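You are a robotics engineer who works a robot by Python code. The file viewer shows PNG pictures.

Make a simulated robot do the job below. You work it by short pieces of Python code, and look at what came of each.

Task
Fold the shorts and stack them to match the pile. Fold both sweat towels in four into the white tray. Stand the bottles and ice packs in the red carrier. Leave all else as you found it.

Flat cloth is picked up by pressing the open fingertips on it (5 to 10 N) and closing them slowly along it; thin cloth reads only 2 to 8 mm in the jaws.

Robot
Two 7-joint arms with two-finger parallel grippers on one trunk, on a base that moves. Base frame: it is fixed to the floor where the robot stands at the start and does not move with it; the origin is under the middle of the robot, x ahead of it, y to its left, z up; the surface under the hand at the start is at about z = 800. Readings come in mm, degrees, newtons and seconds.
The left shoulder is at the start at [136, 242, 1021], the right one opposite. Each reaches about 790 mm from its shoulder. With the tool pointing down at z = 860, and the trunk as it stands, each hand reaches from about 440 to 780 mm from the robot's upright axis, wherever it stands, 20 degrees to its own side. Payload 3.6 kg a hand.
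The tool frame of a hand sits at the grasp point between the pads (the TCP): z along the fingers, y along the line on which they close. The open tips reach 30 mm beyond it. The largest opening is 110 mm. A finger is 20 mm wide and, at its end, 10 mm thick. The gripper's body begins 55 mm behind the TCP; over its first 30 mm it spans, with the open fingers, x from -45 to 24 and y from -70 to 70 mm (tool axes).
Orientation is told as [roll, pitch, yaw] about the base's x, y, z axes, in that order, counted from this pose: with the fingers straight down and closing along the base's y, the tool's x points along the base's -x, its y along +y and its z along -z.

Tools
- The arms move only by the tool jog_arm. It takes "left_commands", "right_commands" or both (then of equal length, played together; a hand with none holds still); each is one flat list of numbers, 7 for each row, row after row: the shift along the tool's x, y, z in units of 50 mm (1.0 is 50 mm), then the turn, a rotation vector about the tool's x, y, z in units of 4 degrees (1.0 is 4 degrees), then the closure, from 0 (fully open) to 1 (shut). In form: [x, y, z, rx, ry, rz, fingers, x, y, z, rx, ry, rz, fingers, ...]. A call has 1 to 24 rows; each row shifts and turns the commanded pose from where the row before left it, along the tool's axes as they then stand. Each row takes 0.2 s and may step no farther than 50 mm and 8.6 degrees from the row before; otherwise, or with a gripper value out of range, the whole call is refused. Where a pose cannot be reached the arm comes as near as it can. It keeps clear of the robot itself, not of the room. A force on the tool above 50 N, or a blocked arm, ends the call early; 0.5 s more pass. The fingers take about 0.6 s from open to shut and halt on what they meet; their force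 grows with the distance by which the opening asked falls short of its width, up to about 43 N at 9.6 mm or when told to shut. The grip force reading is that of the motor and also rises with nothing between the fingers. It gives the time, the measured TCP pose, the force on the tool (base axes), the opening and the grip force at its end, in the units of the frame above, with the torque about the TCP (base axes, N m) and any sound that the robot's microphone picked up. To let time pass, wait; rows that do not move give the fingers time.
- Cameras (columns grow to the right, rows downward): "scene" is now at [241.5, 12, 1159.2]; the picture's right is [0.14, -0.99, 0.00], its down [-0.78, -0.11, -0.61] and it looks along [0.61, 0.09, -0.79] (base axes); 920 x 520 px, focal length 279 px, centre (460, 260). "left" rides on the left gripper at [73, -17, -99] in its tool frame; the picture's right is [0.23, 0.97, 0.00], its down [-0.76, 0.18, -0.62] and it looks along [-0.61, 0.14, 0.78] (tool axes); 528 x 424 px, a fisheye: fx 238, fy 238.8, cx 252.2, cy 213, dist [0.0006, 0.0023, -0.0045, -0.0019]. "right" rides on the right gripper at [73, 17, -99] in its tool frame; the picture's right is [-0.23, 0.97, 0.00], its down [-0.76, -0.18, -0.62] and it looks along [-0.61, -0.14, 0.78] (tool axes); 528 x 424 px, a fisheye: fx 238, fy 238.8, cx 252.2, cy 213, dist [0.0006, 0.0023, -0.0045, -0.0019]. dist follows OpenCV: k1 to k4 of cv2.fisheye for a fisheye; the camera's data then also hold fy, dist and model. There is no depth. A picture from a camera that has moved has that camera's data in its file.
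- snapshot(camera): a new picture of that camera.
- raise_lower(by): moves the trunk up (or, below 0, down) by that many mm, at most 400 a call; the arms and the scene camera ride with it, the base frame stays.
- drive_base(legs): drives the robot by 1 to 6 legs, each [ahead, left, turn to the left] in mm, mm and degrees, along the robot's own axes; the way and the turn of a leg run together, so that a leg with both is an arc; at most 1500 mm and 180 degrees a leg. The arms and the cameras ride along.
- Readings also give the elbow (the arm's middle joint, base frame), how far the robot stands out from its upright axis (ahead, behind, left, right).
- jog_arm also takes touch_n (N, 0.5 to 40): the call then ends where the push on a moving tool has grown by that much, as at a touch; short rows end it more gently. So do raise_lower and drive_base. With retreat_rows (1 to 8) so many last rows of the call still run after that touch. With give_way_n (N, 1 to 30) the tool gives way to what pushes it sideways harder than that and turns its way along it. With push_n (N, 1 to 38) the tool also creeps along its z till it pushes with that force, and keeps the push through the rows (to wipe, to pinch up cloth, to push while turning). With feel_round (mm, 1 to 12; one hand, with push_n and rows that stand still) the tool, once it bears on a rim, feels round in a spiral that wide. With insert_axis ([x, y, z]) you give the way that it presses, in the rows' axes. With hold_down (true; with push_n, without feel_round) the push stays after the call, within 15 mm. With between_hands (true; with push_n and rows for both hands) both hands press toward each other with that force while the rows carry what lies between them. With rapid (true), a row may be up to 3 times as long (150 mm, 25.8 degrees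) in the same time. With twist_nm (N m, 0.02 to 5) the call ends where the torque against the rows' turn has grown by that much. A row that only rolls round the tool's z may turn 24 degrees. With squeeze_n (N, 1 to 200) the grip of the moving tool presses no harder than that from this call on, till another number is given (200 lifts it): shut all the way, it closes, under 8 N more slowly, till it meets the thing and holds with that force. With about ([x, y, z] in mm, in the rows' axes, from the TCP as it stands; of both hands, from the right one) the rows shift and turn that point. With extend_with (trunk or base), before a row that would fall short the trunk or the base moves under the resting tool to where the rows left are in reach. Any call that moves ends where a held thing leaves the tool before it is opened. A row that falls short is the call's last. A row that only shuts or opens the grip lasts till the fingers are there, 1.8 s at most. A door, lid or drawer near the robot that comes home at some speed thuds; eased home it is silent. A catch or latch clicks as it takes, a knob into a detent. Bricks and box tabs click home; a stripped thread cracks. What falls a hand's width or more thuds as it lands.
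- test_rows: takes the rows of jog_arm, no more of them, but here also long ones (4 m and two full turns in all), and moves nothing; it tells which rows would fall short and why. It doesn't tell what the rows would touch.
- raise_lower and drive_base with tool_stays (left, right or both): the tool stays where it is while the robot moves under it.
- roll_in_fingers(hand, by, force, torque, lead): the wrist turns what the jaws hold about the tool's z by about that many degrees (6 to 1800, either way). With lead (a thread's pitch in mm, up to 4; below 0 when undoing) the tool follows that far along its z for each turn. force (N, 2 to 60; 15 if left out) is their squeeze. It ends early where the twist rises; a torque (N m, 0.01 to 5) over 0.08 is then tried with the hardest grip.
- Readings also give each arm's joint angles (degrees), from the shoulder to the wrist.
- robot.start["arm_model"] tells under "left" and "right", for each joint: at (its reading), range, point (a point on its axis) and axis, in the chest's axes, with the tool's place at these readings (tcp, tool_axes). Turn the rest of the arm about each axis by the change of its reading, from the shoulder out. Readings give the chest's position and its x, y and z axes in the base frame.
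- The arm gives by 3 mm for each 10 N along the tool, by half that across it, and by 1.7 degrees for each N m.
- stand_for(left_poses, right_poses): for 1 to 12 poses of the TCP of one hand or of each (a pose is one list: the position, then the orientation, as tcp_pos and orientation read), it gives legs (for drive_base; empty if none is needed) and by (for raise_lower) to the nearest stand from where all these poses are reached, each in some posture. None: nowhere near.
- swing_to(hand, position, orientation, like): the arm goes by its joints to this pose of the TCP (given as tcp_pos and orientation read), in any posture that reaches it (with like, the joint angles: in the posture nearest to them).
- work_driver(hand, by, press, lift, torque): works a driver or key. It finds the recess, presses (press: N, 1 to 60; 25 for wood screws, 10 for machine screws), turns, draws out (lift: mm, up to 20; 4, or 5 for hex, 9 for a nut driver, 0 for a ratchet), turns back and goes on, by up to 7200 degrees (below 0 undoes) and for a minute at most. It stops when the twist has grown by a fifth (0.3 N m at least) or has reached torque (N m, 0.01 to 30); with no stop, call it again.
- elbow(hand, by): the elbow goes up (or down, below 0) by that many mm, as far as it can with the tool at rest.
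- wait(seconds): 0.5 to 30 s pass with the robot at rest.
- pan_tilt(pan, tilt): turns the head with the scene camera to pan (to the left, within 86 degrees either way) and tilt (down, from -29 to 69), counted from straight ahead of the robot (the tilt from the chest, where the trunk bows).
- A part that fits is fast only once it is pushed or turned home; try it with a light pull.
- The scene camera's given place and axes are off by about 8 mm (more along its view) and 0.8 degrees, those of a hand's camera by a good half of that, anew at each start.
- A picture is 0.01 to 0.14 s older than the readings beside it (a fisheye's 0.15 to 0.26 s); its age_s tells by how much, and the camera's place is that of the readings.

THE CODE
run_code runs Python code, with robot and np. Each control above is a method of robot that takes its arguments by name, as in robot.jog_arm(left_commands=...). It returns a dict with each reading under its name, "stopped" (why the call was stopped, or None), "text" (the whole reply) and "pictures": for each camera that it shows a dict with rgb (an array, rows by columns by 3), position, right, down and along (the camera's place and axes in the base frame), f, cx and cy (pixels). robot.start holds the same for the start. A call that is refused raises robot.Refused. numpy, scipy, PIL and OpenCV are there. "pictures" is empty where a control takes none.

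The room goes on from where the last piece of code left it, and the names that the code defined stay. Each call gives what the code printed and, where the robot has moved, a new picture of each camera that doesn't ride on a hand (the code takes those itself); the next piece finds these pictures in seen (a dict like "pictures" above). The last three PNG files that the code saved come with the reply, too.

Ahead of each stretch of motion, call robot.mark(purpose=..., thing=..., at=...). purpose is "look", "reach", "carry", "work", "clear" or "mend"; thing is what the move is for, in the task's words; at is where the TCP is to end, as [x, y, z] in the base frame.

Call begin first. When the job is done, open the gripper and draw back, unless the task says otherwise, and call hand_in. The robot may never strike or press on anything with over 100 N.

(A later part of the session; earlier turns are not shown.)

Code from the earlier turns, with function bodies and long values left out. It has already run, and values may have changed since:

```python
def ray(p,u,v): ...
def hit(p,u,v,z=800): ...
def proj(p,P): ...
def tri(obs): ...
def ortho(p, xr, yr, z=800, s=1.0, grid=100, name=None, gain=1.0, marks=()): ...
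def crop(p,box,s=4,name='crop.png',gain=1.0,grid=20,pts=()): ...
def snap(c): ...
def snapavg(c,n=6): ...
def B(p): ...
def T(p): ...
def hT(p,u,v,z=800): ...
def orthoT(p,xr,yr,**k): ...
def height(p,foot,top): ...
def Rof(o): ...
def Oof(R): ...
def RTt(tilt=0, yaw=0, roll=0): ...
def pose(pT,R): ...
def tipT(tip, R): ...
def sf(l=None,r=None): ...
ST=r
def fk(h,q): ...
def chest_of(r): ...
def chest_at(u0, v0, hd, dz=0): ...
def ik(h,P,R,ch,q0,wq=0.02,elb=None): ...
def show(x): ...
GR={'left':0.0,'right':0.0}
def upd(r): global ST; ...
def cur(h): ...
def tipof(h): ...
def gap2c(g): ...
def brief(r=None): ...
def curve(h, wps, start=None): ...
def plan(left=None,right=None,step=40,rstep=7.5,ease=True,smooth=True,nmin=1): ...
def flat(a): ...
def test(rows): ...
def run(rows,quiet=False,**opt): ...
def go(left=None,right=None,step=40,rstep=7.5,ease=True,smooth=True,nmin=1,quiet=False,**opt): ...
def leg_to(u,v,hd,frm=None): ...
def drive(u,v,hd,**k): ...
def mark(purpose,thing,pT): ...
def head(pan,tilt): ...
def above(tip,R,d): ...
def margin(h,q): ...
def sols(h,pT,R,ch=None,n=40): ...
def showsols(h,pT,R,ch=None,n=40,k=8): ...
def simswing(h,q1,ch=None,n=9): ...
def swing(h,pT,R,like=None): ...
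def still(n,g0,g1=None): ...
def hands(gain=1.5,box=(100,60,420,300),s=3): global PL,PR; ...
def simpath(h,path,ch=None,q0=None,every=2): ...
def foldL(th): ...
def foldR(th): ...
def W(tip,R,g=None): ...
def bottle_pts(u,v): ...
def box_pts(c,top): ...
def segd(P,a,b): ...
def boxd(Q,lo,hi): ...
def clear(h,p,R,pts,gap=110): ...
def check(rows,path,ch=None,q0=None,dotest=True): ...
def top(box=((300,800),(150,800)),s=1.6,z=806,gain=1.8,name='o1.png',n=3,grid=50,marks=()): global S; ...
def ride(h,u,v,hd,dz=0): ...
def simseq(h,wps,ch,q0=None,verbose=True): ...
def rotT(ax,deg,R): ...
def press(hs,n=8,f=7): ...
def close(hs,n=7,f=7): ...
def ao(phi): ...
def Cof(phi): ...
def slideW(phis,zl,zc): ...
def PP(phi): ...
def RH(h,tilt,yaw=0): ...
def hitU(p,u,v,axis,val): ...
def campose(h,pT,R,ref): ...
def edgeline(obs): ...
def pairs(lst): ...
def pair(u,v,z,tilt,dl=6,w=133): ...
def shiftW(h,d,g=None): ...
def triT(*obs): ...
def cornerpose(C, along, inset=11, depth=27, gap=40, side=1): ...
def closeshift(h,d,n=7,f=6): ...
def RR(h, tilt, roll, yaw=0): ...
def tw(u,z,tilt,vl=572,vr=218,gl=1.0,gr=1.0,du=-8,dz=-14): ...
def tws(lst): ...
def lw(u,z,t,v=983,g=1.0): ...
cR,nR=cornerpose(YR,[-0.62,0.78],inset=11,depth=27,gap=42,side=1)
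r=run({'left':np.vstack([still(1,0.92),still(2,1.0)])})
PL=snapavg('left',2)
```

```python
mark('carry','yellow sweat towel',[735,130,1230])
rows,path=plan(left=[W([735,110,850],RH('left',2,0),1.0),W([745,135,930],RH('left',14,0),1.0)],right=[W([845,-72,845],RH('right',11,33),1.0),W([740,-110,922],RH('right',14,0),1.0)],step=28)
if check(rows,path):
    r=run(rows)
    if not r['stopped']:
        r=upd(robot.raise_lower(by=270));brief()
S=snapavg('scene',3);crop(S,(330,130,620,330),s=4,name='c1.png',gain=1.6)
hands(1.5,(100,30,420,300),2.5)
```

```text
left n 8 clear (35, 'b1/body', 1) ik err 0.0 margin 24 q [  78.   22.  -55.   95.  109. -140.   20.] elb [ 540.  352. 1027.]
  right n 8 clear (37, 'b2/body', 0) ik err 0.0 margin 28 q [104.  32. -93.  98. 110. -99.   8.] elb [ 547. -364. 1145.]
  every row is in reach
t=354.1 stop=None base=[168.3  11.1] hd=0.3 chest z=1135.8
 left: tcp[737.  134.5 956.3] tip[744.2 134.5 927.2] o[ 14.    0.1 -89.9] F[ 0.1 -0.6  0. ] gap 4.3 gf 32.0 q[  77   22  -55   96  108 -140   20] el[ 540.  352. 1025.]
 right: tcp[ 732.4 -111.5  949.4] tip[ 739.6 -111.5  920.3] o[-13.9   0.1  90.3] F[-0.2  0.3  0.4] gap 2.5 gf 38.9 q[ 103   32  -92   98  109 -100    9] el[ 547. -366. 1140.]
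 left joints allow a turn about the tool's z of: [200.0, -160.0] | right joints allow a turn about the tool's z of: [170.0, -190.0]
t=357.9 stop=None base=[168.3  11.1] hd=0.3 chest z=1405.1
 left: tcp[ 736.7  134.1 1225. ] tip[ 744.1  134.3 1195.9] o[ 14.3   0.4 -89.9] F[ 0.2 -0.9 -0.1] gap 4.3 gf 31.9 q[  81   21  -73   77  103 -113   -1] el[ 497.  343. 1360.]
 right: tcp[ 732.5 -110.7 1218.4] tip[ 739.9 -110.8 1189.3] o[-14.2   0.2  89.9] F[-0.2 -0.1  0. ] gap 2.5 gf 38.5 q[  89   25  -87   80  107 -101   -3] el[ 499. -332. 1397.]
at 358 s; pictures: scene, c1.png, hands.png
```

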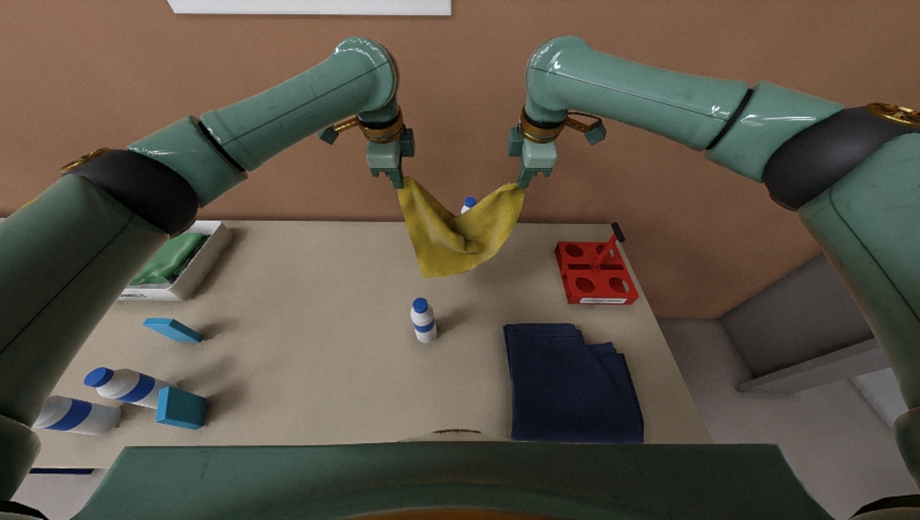

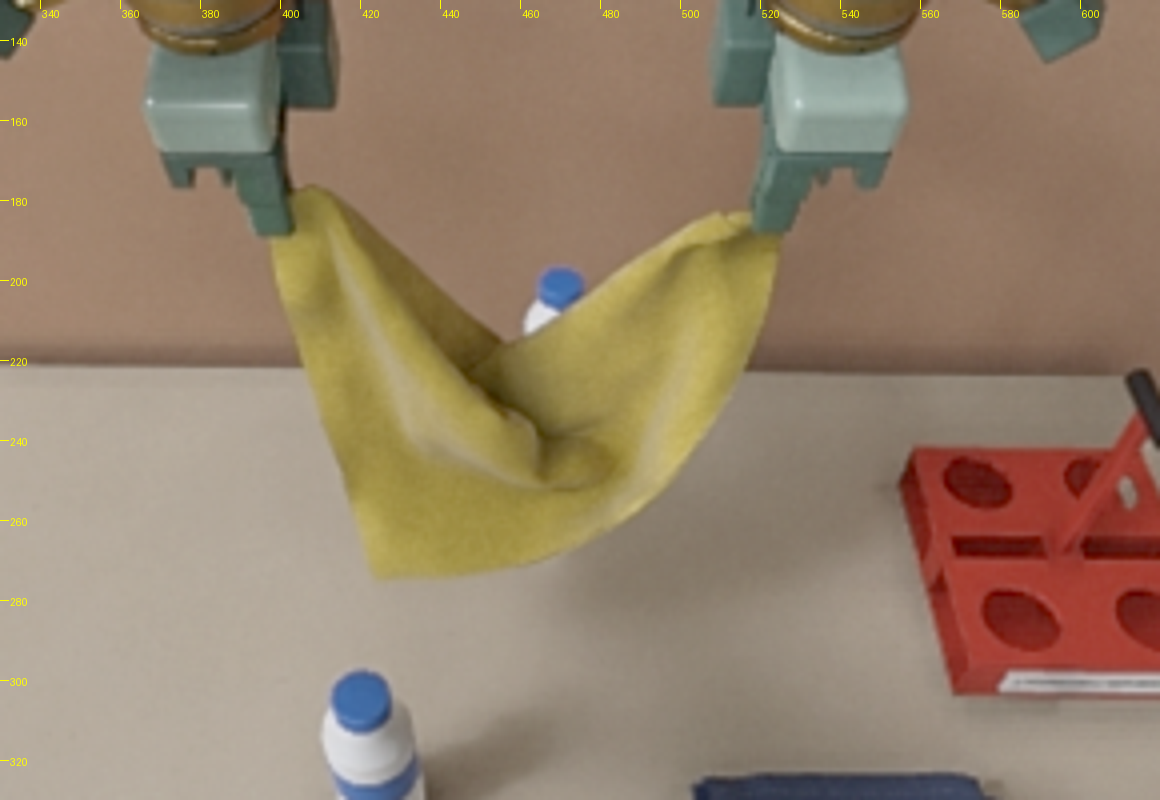

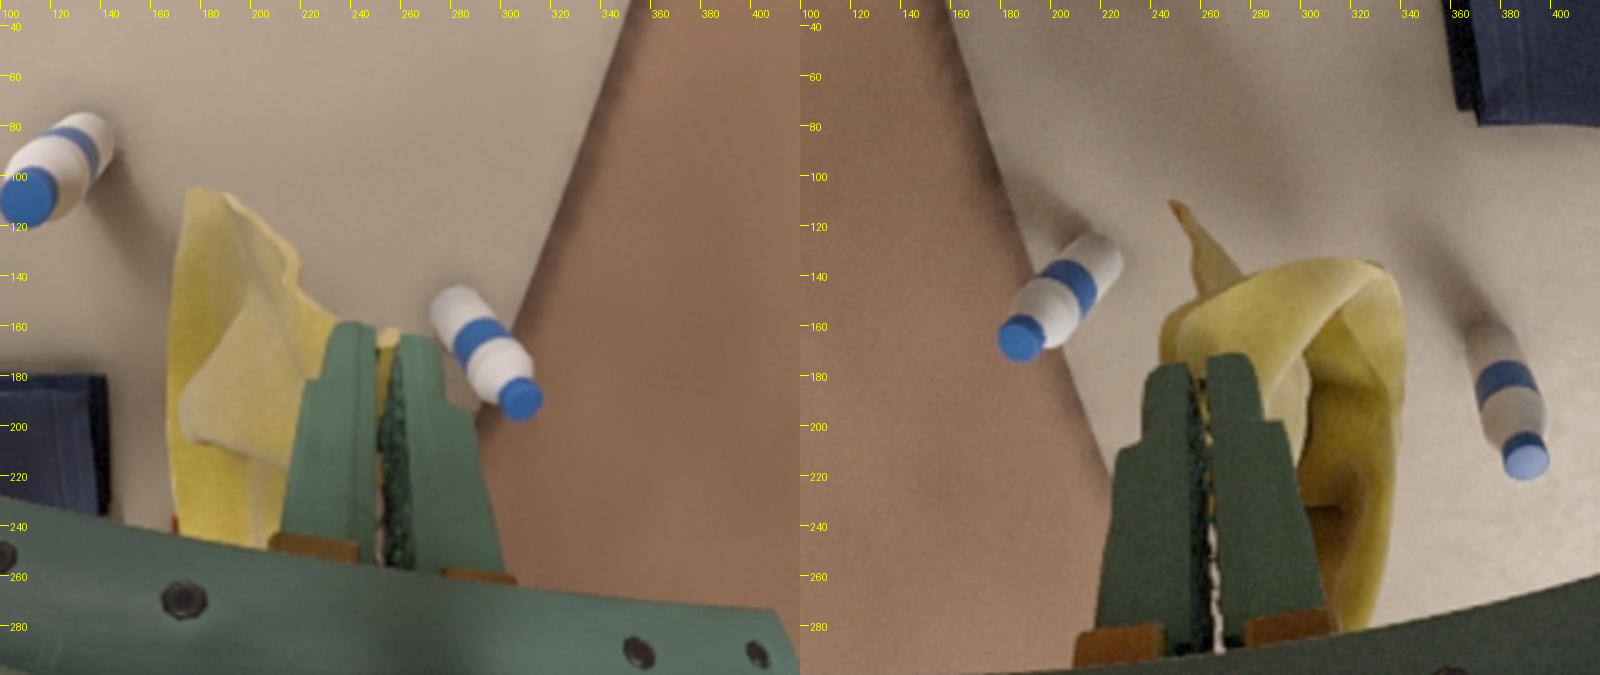

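```python
p,_=ride('left',125,400,0)
mark('carry','yellow sweat towel',p)
drive(125,400,0)
rows,path=plan(left=[W([690,620,1200],RH('left',14,0),1.0)],right=[W([682,215,1193],RH('right',14,0),1.0)],step=22)
if check(rows,path):
    mark('work','yellow sweat towel',[683,620,1080])
    r=run(rows)
    if abs(r['left_wrist_force'][1])<4:
        r=upd(robot.raise_lower(by=-150));brief()
S=snapavg('scene',3);crop(S,(300,100,620,330),s=3.6,name='c1.png',gain=1.6)
hands(1.5,(100,30,420,300),2.5)
```

```text
t=361.4 stop=None base=[131.1 396.3] hd=0.2 chest z=1404.7
 left: tcp[ 694.2  513.5 1226.2] tip[ 701.6  513.6 1197.1] o[ 14.2   0.3 -90.2] F[ 0.2 -0.7 -0.2] gap 4.3 gf 32.1 q[  81   21  -73   77  103 -113   -1] el[ 454.  724. 1361.]
 right: tcp[ 689.   268.4 1218.9] tip[ 696.4  268.3 1189.8] o[-14.2   0.   89.8] F[-0.3  0.1  0.2] gap 2.5 gf 39.0 q[  89   25  -87   80  107 -101   -3] el[ 454.   49. 1397.]
  left n 6 clear (318, 'iB/fing', 5) ik err 0.0 margin 46 q [  79.   37.  -69.   86.  106. -113.   -9.] elb [ 419.  802. 1357.]
  right n 6 clear (244, 'b1/fing', 5) ik err 0.0 margin 49 q [  89.   34.  -87.   87.  108. -101.   -5.] elb [ 433.    2. 1396.]
  every row is in reach
t=363.3 stop=None base=[131.1 396.3] hd=0.2 chest z=1404.9
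 left: tcp[ 682.4  620.9 1228.8] tip[ 689.6  620.9 1199.7] o[ 14.    0.  -90.2] F[ 0.4 -1.1 -0.1] gap 4.3 gf 32.7 q[  79   37  -69   86  106 -113   -8] el[ 418.  804. 1358.]
 right: tcp[ 673.7  216.8 1222.3] tip[ 681.   216.8 1193.2] o[-14.2   0.   89.8] F[-0.2  0.3  0.1] gap 2.5 gf 38.5 q[  89   35  -86   88  108 -101   -5] el[ 432.    3. 1397.]
 left joints allow a turn about the tool's z of: [170.0, -180.0] | right joints allow a turn about the tool's z of: [180.0, -170.0]
t=365.7 stop=None base=[131.1 396.4] hd=0.2 chest z=1255.8
 left: tcp[ 681.7  620.8 1079.8] tip[ 688.9  620.8 1050.7] o[ 13.9   0.1 -90.1] F[ 0.1 -0.7  0. ] gap 4.3 gf 32.1 q[  85   41  -74   93  108 -111   -4] el[ 433.  822. 1217.]
 right: tcp[ 673.3  216.1 1073.4] tip[ 680.6  216.1 1044.3] o[-14.1  -0.   90. ] F[-0.7  0.4 -0.2] gap 2.5 gf 38.1 q[  91   37  -83   95  108 -105    1] el[ 449.  -11. 1236.]
at 366 s; pictures: scene, c1.png, hands.png
```

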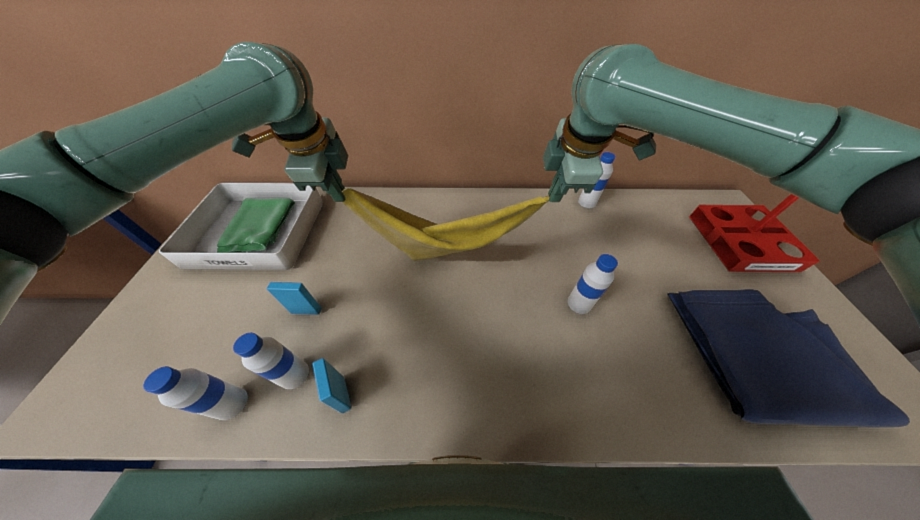

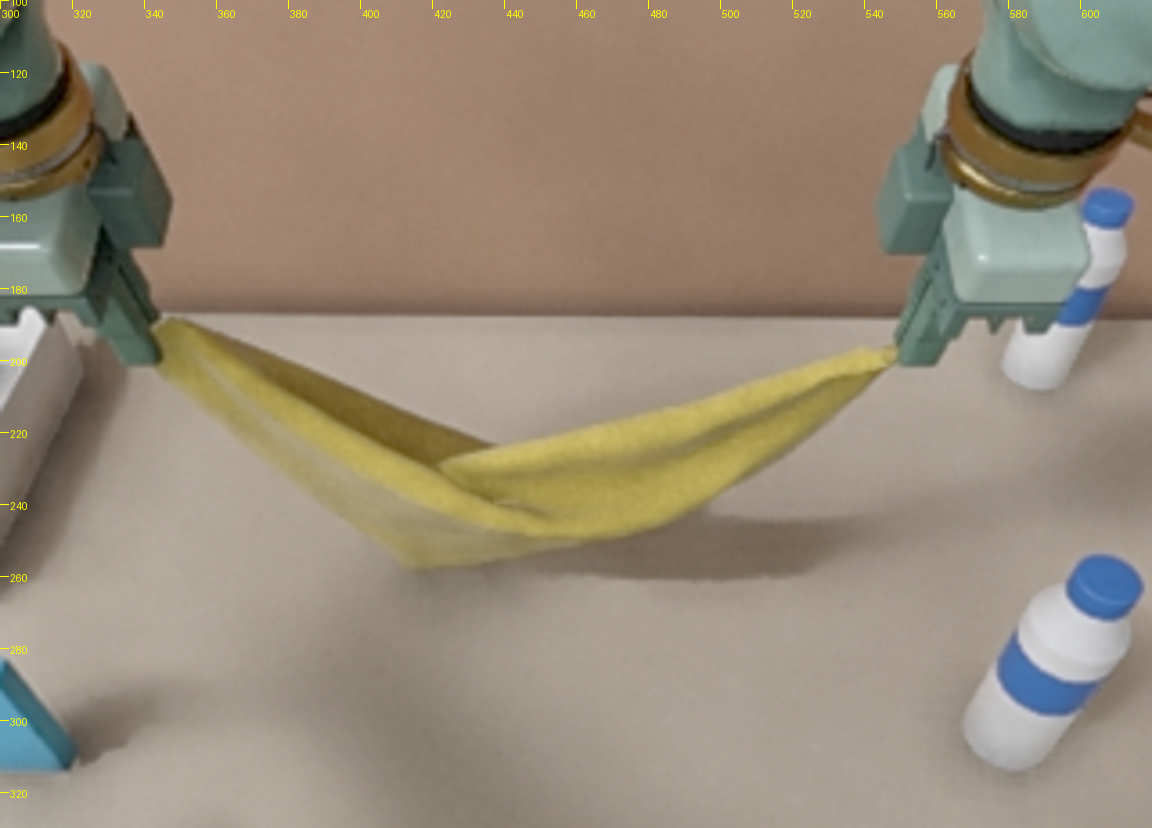

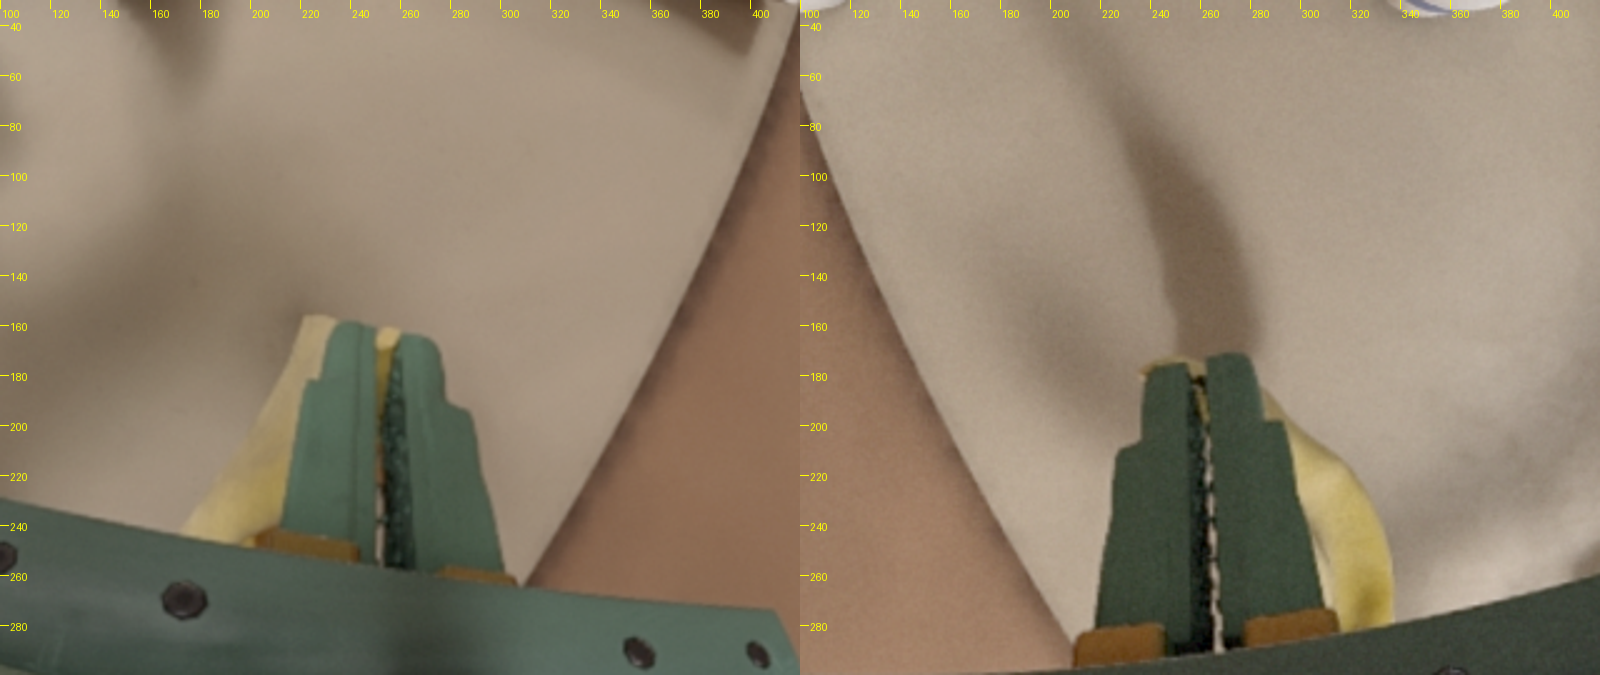

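```python
L=[W([620,634,1005],RH('left',10,0),1.0),W([540,638,965],RH('left',6,0),1.0),W([475,632,945],RH('left',4,0),1.0)]
R_=[W([612,210,992],RH('right',10,0),1.0),W([530,210,918],RH('right',6,0),1.0),W([465,215,838],RH('right',4,0),1.0)]
rows,path=plan(left=L,right=R_,step=26)
if check(rows,path):
    mark('work','yellow sweat towel',[463,215,868])
    r=run(rows)
    top(((380,830),(150,700)),s=2.0,z=805,gain=1.5)
```

```text
left n 13 clear (52, 'iA/fing', 12) ik err 0.0 margin 11 q [  70.   61.  -82.  133.  101. -105.   15.] elb [ 343.  896. 1182.]
  right n 13 clear (63, 'b1/body', 9) ik err 0.0 margin 21 q [ 64.  48. -96. 123.  80. -93.  19.] elb [ 380.  -56. 1132.]
  every row is in reach
t=370.0 stop=None base=[131.1 396.3] hd=0.2 chest z=1255.5
 left: tcp[473.5 631.3 973.2] tip[475.7 631.3 943.3] o[  4.1   0.  -89.8] F[ 0.4 -0.6 -0.1] gap 4.3 gf 32.1 q[  70   60  -82  133  101 -105   16] el[ 344.  896. 1182.]
 right: tcp[462.8 214.7 867.1] tip[464.9 214.7 837.2] o[-4.   0.1 90.1] F[-0.4  0.3  0.5] gap 2.5 gf 38.4 q[ 64  48 -96 124  79 -93  19] el[ 380.  -56. 1132.]
 left joints allow a turn about the tool's z of: [190.0, -150.0] | right joints allow a turn about the tool's z of: [150.0, -190.0]
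at 370 s; pictures: scene, o1.png
```

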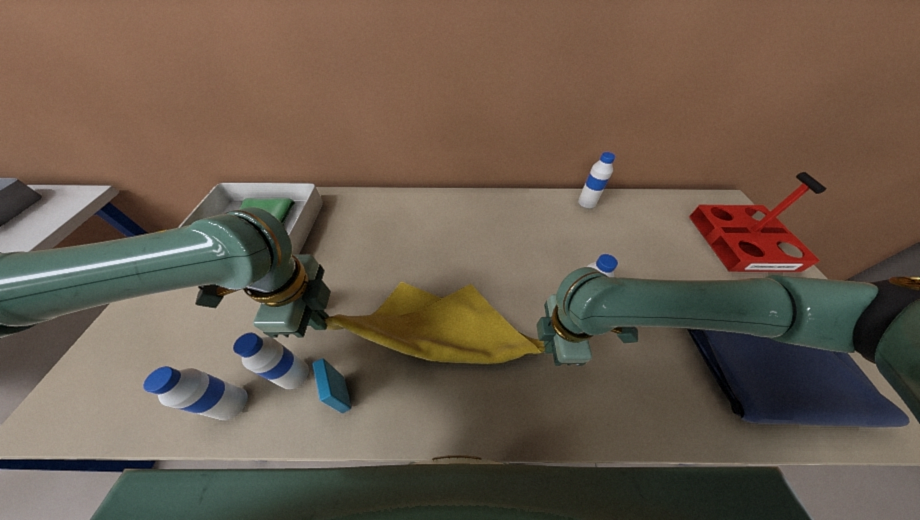

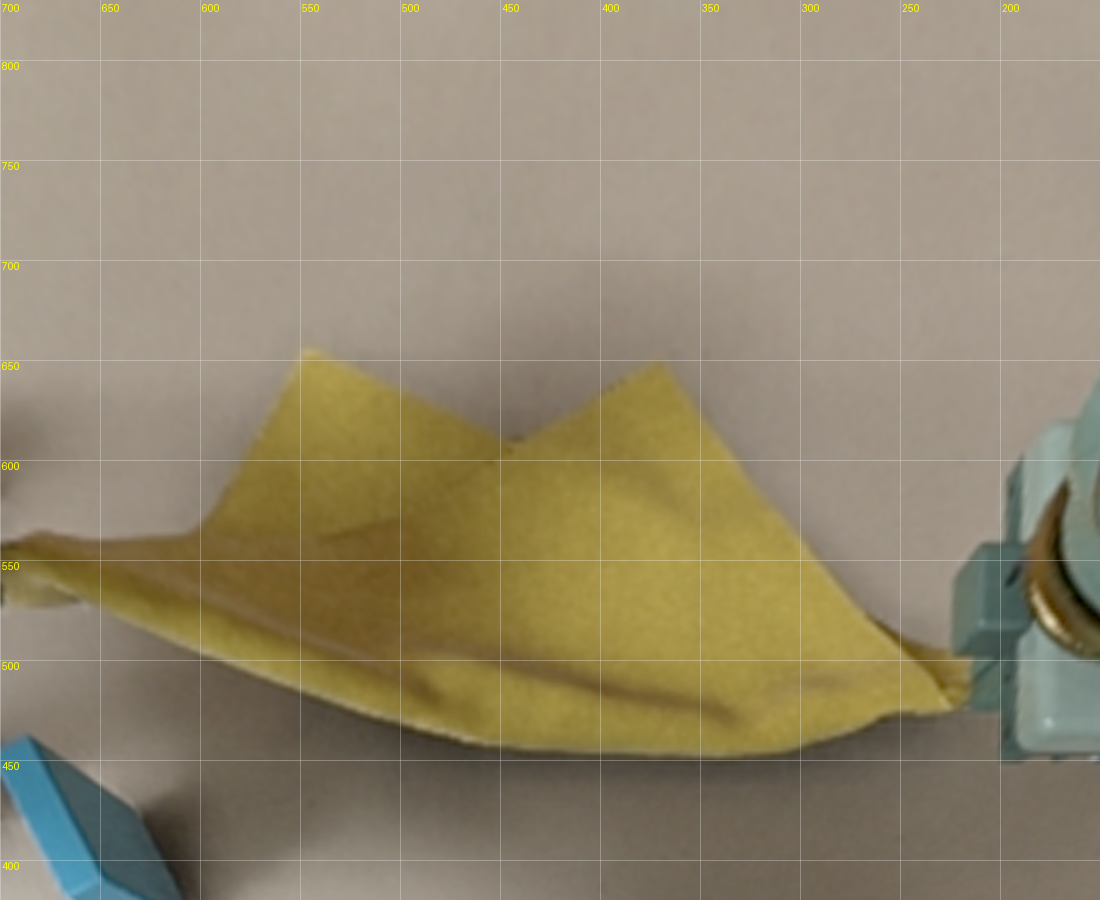

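```python
al=[-0.52,0.85]
c,n=cornerpose([642,368],al,inset=12,depth=27,gap=38.8);print(c,n)
mark('clear','yellow sweat towel',[465,200,890])
G=gap2c(40)
go(right=[W([465,215,834],RH('right',4,0),gap2c(24))],nmin=3,quiet=True)
R_=[W([466,198,852],RH('right',4,0),gap2c(30)),W([490,250,905],RH('right',3,8),G),W([580,335,900],RH('right',0,22),G),W([c[0],c[1],862],RH('right',0,31.4),G)]
rows,path=plan(right=R_,step=36)
if check(rows,path):
    mark('reach','yellow sweat towel',[c[0],c[1],892])
    r=run(rows)
    PR=snapavg('right',4);orthoT(PR,(540,720),(290,470),s=5,z=798,gain=1.6,name='o1.png',grid=20)
```

```text
[629.3 374.3] [-0.9 -0.5]
  right n 10 clear (65, 'b1/body', 0) ik err 0.0 margin 17 q [ 73.   9. -87.  70.  99. -98. -30.] elb [ 472.  137. 1135.]
  every row is in reach
t=373.6 stop=None base=[131.1 396.3] hd=0.2 chest z=1255.5
 left: tcp[473.6 631.6 973.7] tip[475.7 631.6 943.8] o[  4.1  -0.1 -89.8] F[ 0.2 -0.6 -0.2] gap 4.3 gf 32.2 q[  70   60  -82  133  101 -105   16] el[ 344.  897. 1182.]
 right: tcp[630.4 374.9 891.6] tip[630.2 374.9 861.6] o[  0.3  -0.3 121.2] F[-0.4 -0.1  0.3] gap 40.6 gf 0.1 q[ 72   9 -87  69  99 -98 -30] el[ 473.  137. 1134.]
 right joints allow a turn about the tool's z of: [200.0, -140.0]
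at 374 s; pictures: scene, o1.png
```

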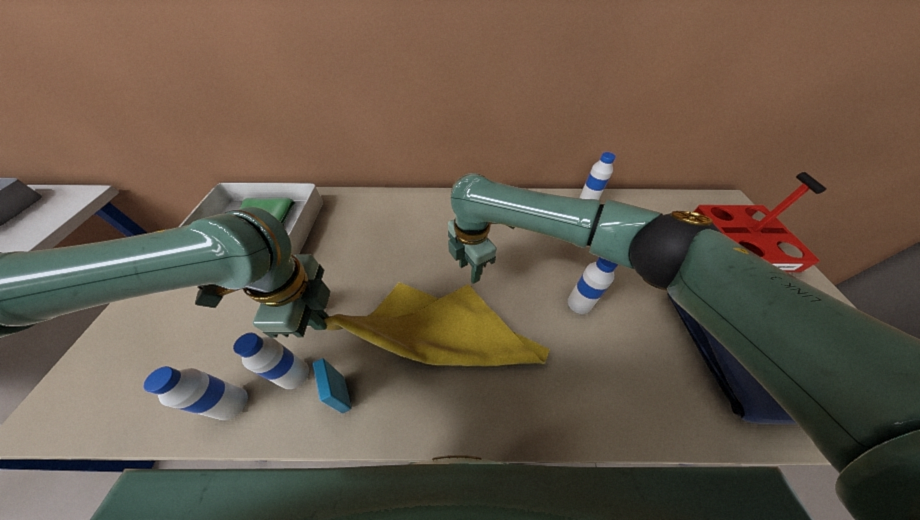

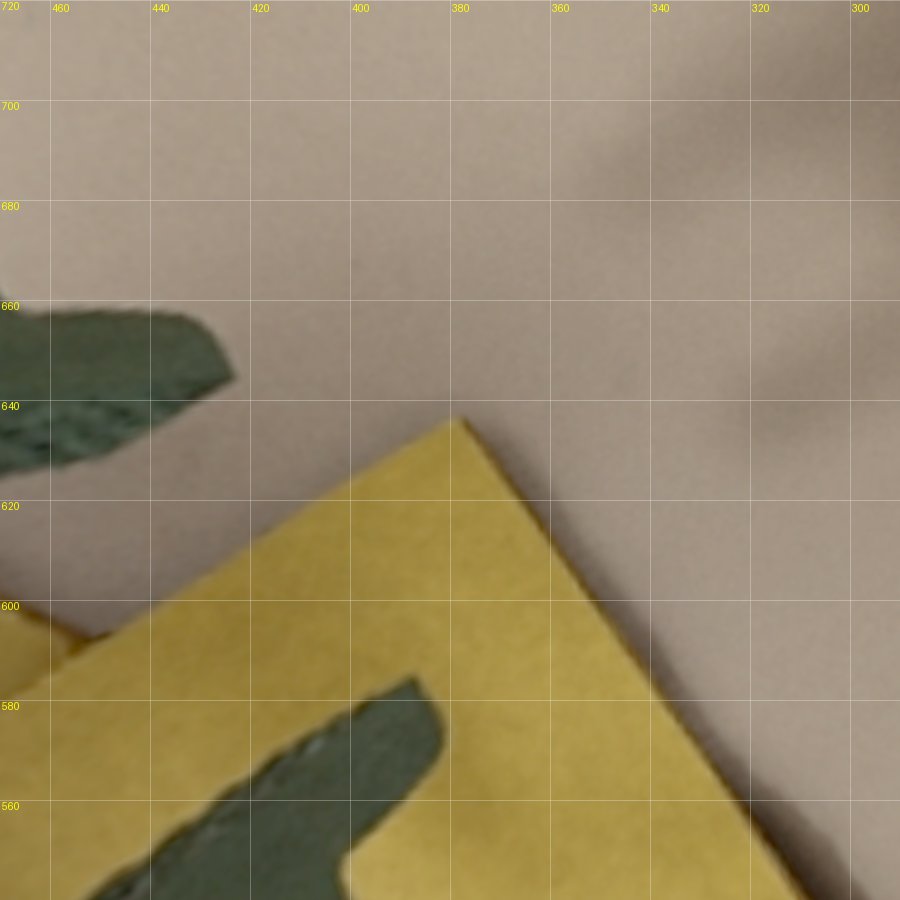

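```python
def closeshift(h,d,n=7,f=6):
    p,R=cur(h);g0=GR[h];a=still(n,g0,gap2c(13));a=np.vstack([a[:, :],still(1,1.0)])
    gs=np.r_[g0,a[:,6]];w=np.diff(gs)/(1-g0)
    a[:,:3]=np.outer(w,R.T@B(np.array([d[0],d[1],0.])))/50
    return np.vstack([a,still(2,1.0)])
c,n=cornerpose([636.5,378],[-0.55,0.835],inset=12,depth=28,gap=40.6)
Rg=RH('right',-3,33.4)
mark('reach','yellow sweat towel',[c[0],c[1],828])
go(right=[W([c[0],c[1],801],Rg,GR['right'])],step=22,quiet=True)
r=press(['right'],n=4,f=6)
PR=snapavg('right',2);crop(PR,(150,90,370,250),s=4,name='c1.png',gain=1.6)
if r['right_wrist_force'][2]<3.5: r=press(['right'],n=3,f=6)
r=run({'right':closeshift('right',n*16,n=5)},push_n=6)
PR=snapavg('right',2);crop(PR,(150,90,370,250),s=4,name='c2.png',gain=1.6)
```

```text
t=376.0 stop=None base=[131.1 396.3] hd=0.2 chest z=1255.6
 left: tcp[473.4 631.6 973.4] tip[475.5 631.6 943.5] o[  4.1   0.  -89.8] F[ 0.2 -0.6 -0.3] gap 4.3 gf 31.7 q[  70   60  -82  133  101 -105   16] el[ 344.  897. 1182.]
 right: tcp[624.8 383.8 827.4] tip[623.7 382.9 797.4] o[  2.7   0.1 123.3] F[ 0.6 -0.4  5.5] gap 40.6 gf 0.1 q[ 66   2 -88  55  94 -93 -40] el[ 457.  174. 1104.]
 right joints allow a turn about the tool's z of: [210.0, -130.0]
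t=377.7 stop=None base=[131.1 396.3] hd=0.2 chest z=1255.5
 left: tcp[473.3 631.7 973.3] tip[475.5 631.7 943.4] o[  4.1   0.  -89.8] F[ 0.1 -0.5 -0.1] gap 4.3 gf 31.8 q[  70   61  -82  133  101 -105   16] el[ 344.  897. 1182.]
 right: tcp[612.2 375.6 828.1] tip[611.2 374.8 798.1] o[  2.5   0.2 123.4] F[0.8 0.3 5.4] gap 5.0 gf 9.2 q[ 66   6 -88  62  93 -93 -36] el[ 457.  155. 1101.]
 right joints allow a turn about the tool's z of: [210.0, -130.0]
at 378 s; pictures: scene, c1.png, c2.png
```

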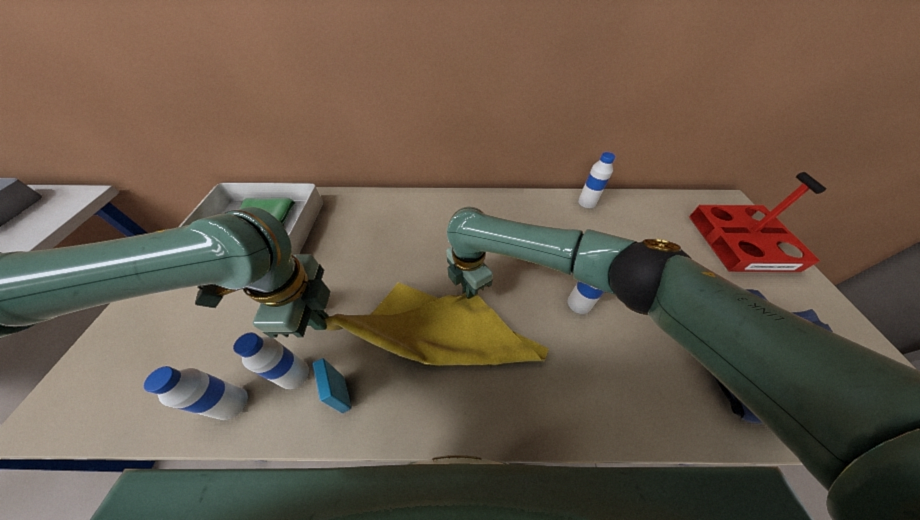

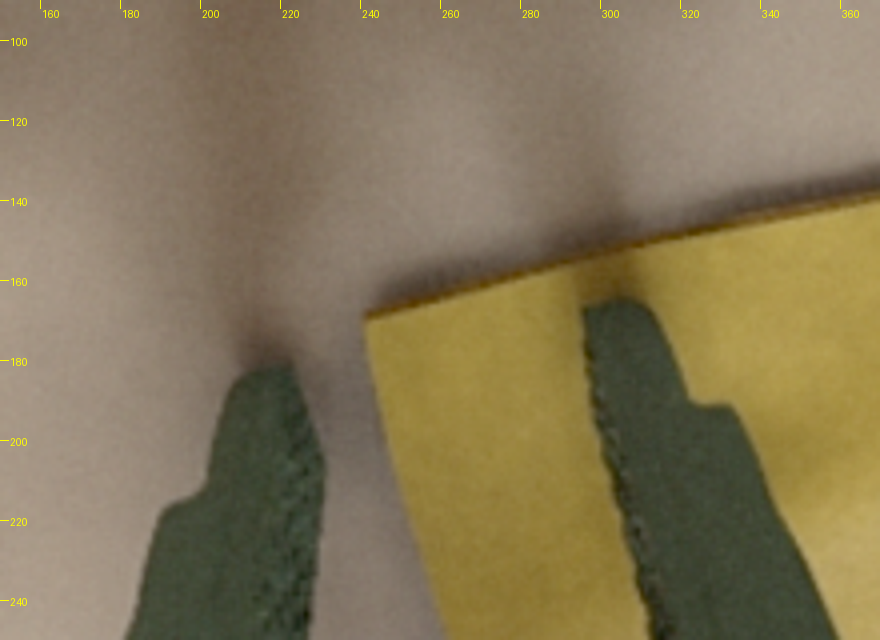

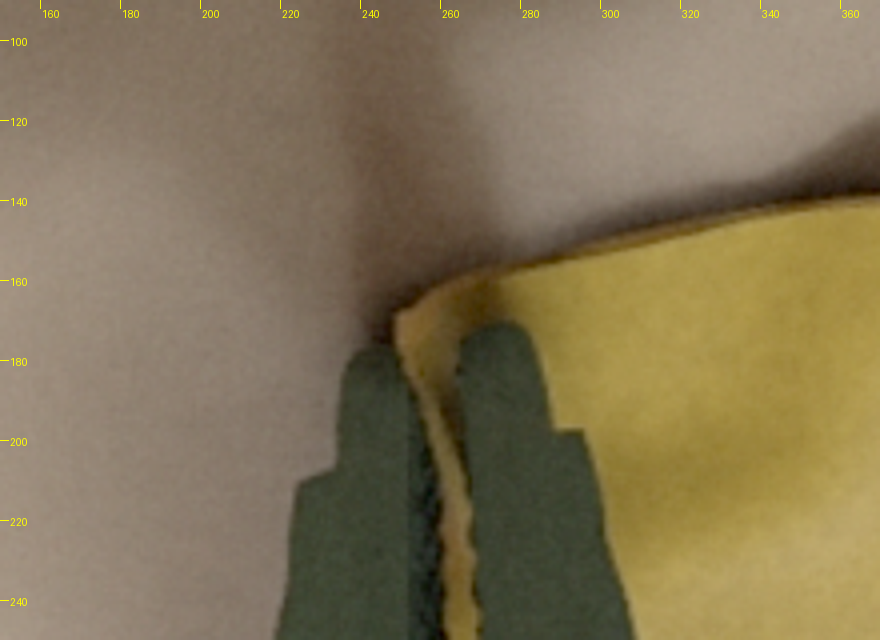

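```python
r=run({'right':still(1,1.0)})
if r['right_grasp_force']<25:
    r=run({'right':np.vstack([still(1,0.92),still(2,1.0)])})
PR=snapavg('right',2);crop(PR,(150,90,370,250),s=4,name='c2.png',gain=1.6)
```

```text
t=378.0 stop=None base=[131.1 396.3] hd=0.2 chest z=1255.5
 left: tcp[473.3 631.7 973.4] tip[475.5 631.7 943.5] o[  4.1   0.  -89.8] F[ 0.3 -0.7 -0.2] gap 4.3 gf 31.5 q[  70   60  -82  133  101 -105   16] el[ 344.  897. 1182.]
 right: tcp[612.2 375.6 828.1] tip[611.2 374.8 798.1] o[  2.5   0.2 123.4] F[0.8 0.7 5.3] gap 5.0 gf 9.7 q[ 66   6 -88  62  93 -93 -36] el[ 457.  155. 1101.]
 right joints allow a turn about the tool's z of: [210.0, -130.0]
t=379.9 stop=None base=[131.1 396.3] hd=0.2 chest z=1255.5
 left: tcp[473.4 631.6 973.4] tip[475.5 631.6 943.5] o[  4.1   0.  -89.8] F[ 0.1 -0.6 -0.3] gap 4.3 gf 31.8 q[  70   60  -82  133  101 -105   16] el[ 344.  897. 1182.]
 right: tcp[613.  376.5 828.7] tip[611.8 375.6 798.7] o[  2.8   0.1 123.4] F[-0.8 -0.2  1.6] gap 4.3 gf 32.0 q[ 66   5 -88  62  94 -94 -36] el[ 457.  157. 1102.]
 right joints allow a turn about the tool's z of: [210.0, -130.0]
at 380 s; pictures: scene, c2.png
```

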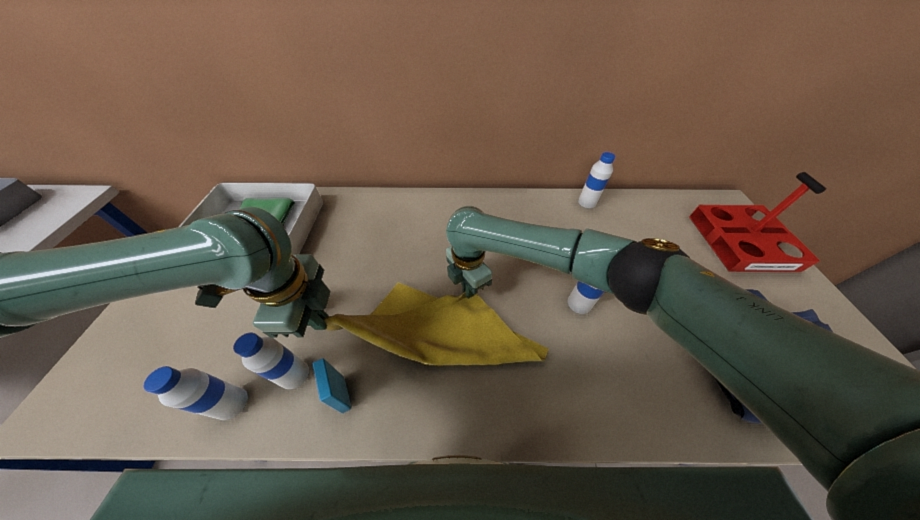

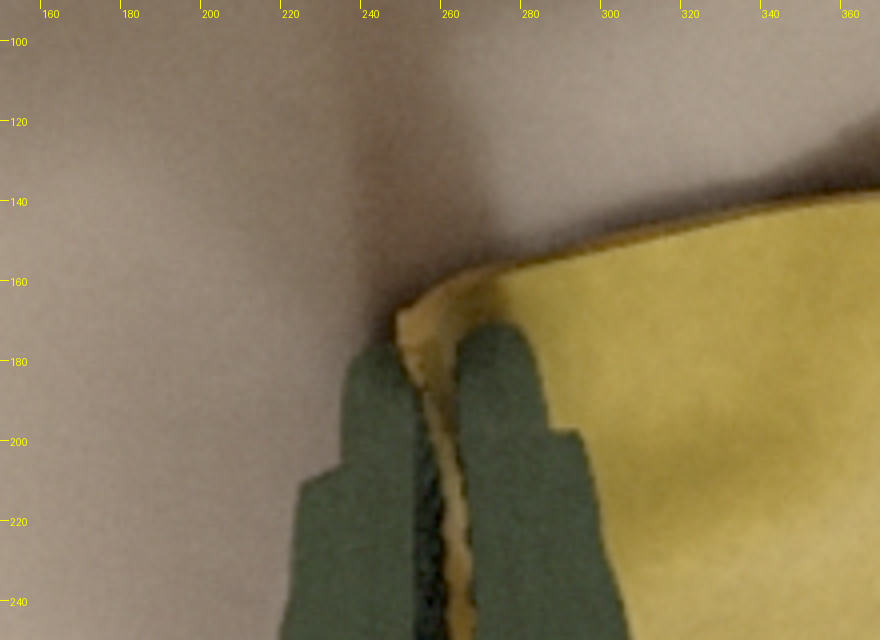

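```python
L=[W([520,618,1010],RH('left',5,0),1.0),W([600,572,1115],RH('left',8,0),1.0)]
R_=[W([606,345,925],RH('right',2,22),1.0),W([592,228,1108],RH('right',8,0),1.0)]
rows,path=plan(left=L,right=R_,step=32)
d=np.linalg.norm((path['left'][0]+30*np.array([T(R[:,2]) for R in path['left'][1]]))-(path['right'][0]+30*np.array([T(R[:,2]) for R in path['right'][1]])),axis=1);print(d.round())
if check(rows,path):
    mark('work','yellow sweat towel',[588,228,1138])
    r=run(rows)
    S=snapavg('scene',3);crop(S,(310,130,620,350),s=3.8,name='c1.png',gain=1.5)
    hands(1.5,(100,30,420,300),2.5)
```

```text
[319. 311. 304. 300. 298. 298. 301. 307. 315. 325. 337. 344.]
  left n 12 clear (60, 'iA/fing', 0) ik err 0.0 margin 11 q [  98.   41.  -79.  108.  131. -122.   18.] elb [ 435.  821. 1273.]
  right n 12 clear (123, 'b1/cam', 3) ik err 0.0 margin 30 q [ 104.   42.  -87.  110.  129. -114.   16.] elb [ 433.  -30. 1292.]
  every row is in reach
t=382.7 stop=None base=[131.1 396.4] hd=0.2 chest z=1255.5
 left: tcp[ 596.5  572.6 1144.9] tip[ 600.6  572.4 1115.2] o[  7.9  -0.4 -90.1] F[-0.2 -0.7 -0.2] gap 4.3 gf 32.0 q[  99   41  -79  108  131 -121   18] el[ 434.  822. 1274.]
 right: tcp[ 585.   225.9 1134.2] tip[ 589.2  225.9 1104.5] o[-8.1  0.1 90.3] F[-0.4 -0.1 -0.1] gap 4.3 gf 31.5 q[ 103   42  -86  111  128 -114   17] el[ 432.  -32. 1288.]
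 left joints allow a turn about the tool's z of: [220.0, -190.0] | right joints allow a turn about the tool's z of: [190.0, -220.0]
at 383 s; pictures: scene, c1.png, hands.png
```

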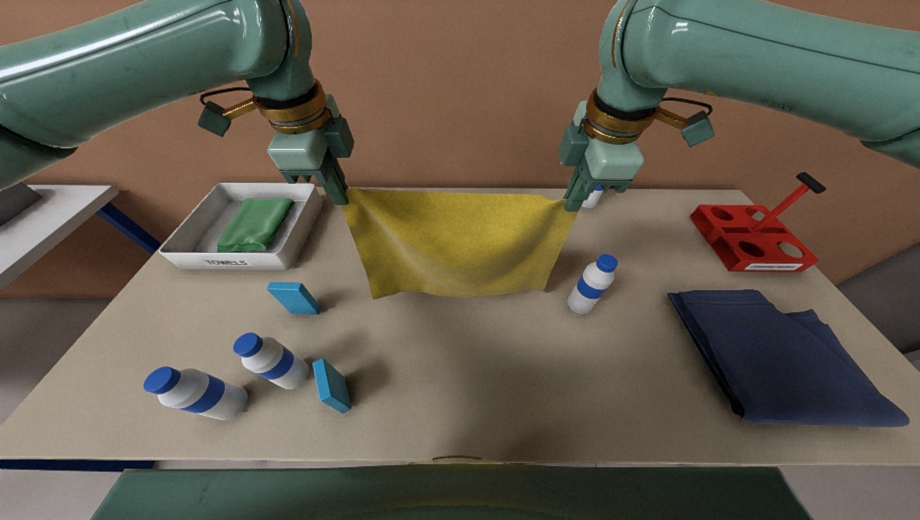

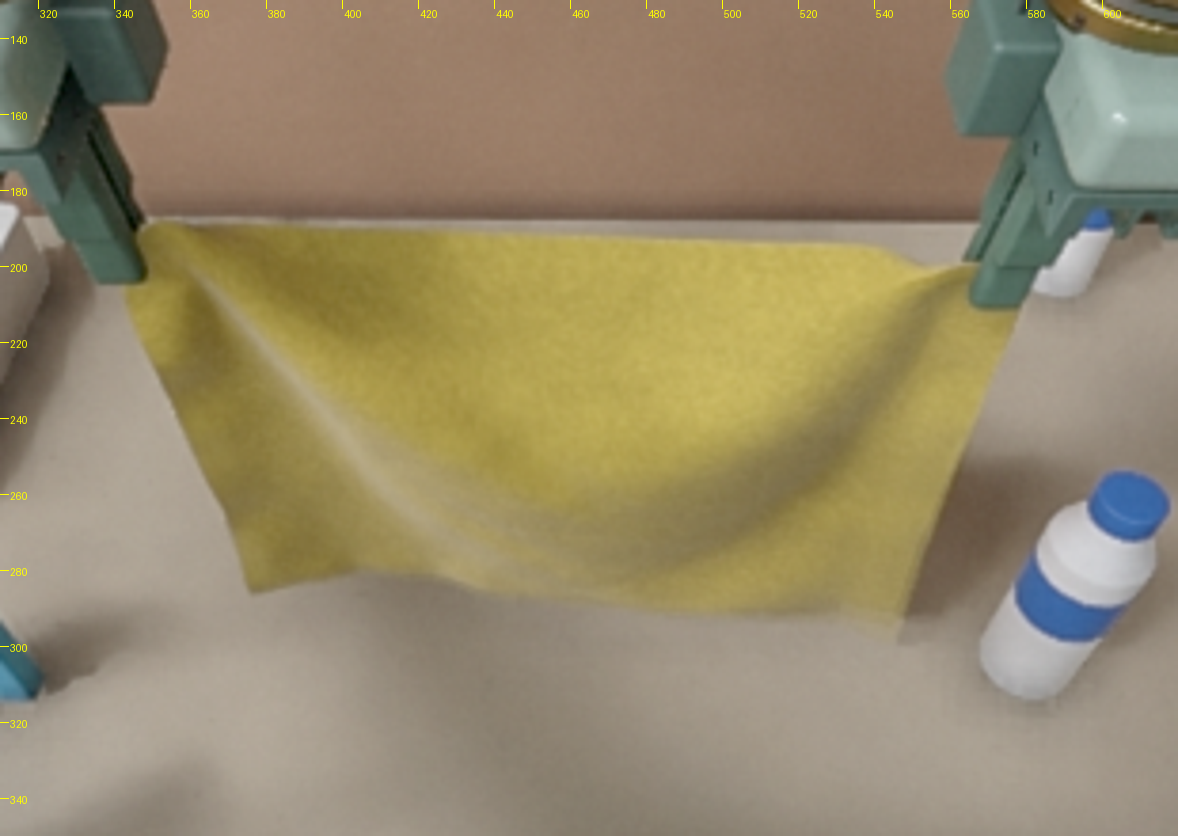

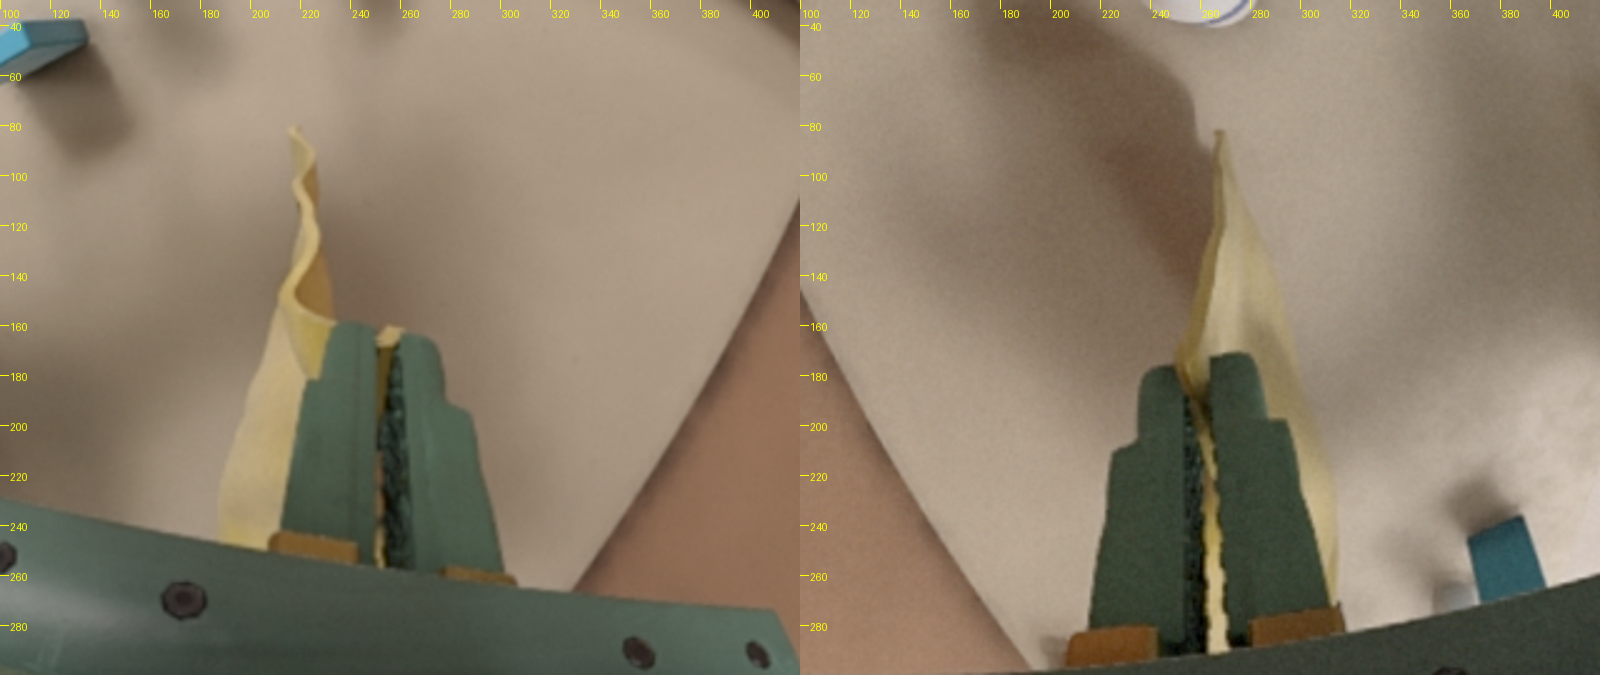

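```python
def tw(u,z,tilt,vl=603,vr=237,gl=1.0,gr=1.0,du=-9,dz=-7):
    return W([u,vl,z],RH('left',tilt,0),gl),W([u+du,vr,z+dz],RR('right',tilt,-4),gr)
rows,path=plan(**tws([(605,1112,8)]),step=12)
mark('work','yellow sweat towel',[600,603,1142])
r=run(rows)
S=snapavg('scene',3);crop(S,(290,130,620,350),s=3.6,name='c1.png',gain=1.5)
rows,path=plan(**tws([(625,1075,12),(690,1005,22),(755,945,32),(795,910,38),(745,922,36),(680,898,32),(630,850,28),(610,823,25)]),step=25)
check(rows,path,ch=chest_of(ST))
```

```text
t=385.2 stop=None base=[131.1 396.4] hd=0.2 chest z=1255.5
 left: tcp[ 601.1  602.5 1142. ] tip[ 605.2  602.6 1112.3] o[  7.9   0.2 -90.1] F[-0.1 -1.4 -0.3] gap 4.3 gf 31.6 q[  98   45  -79  108  130 -122   14] el[ 421.  840. 1269.]
 right: tcp[ 591.6  239.3 1133.3] tip[ 595.7  237.2 1103.7] o[-7.9  3.9 89. ] F[-0.1  1.   0.4] gap 4.3 gf 32.2 q[ 105   37  -89  108  130 -117   20] el[ 446.  -10. 1298.]
 left joints allow a turn about the tool's z of: [210.0, -190.0] | right joints allow a turn about the tool's z of: [190.0, -220.0]
  left n 21 clear (26, 'iB/cam', 20) ik err 0.0 margin 36 q [ 54.  45. -82. 106.  55. -80.   2.] elb [ 366.  838. 1098.]
  right n 21 clear (16, 'b1/cam', 17) ik err 0.0 margin 36 q [ 64.  36. -97. 104.  57. -86.  19.] elb [ 414.   -3. 1112.]
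at 385 s; pictures: scene, c1.png
```

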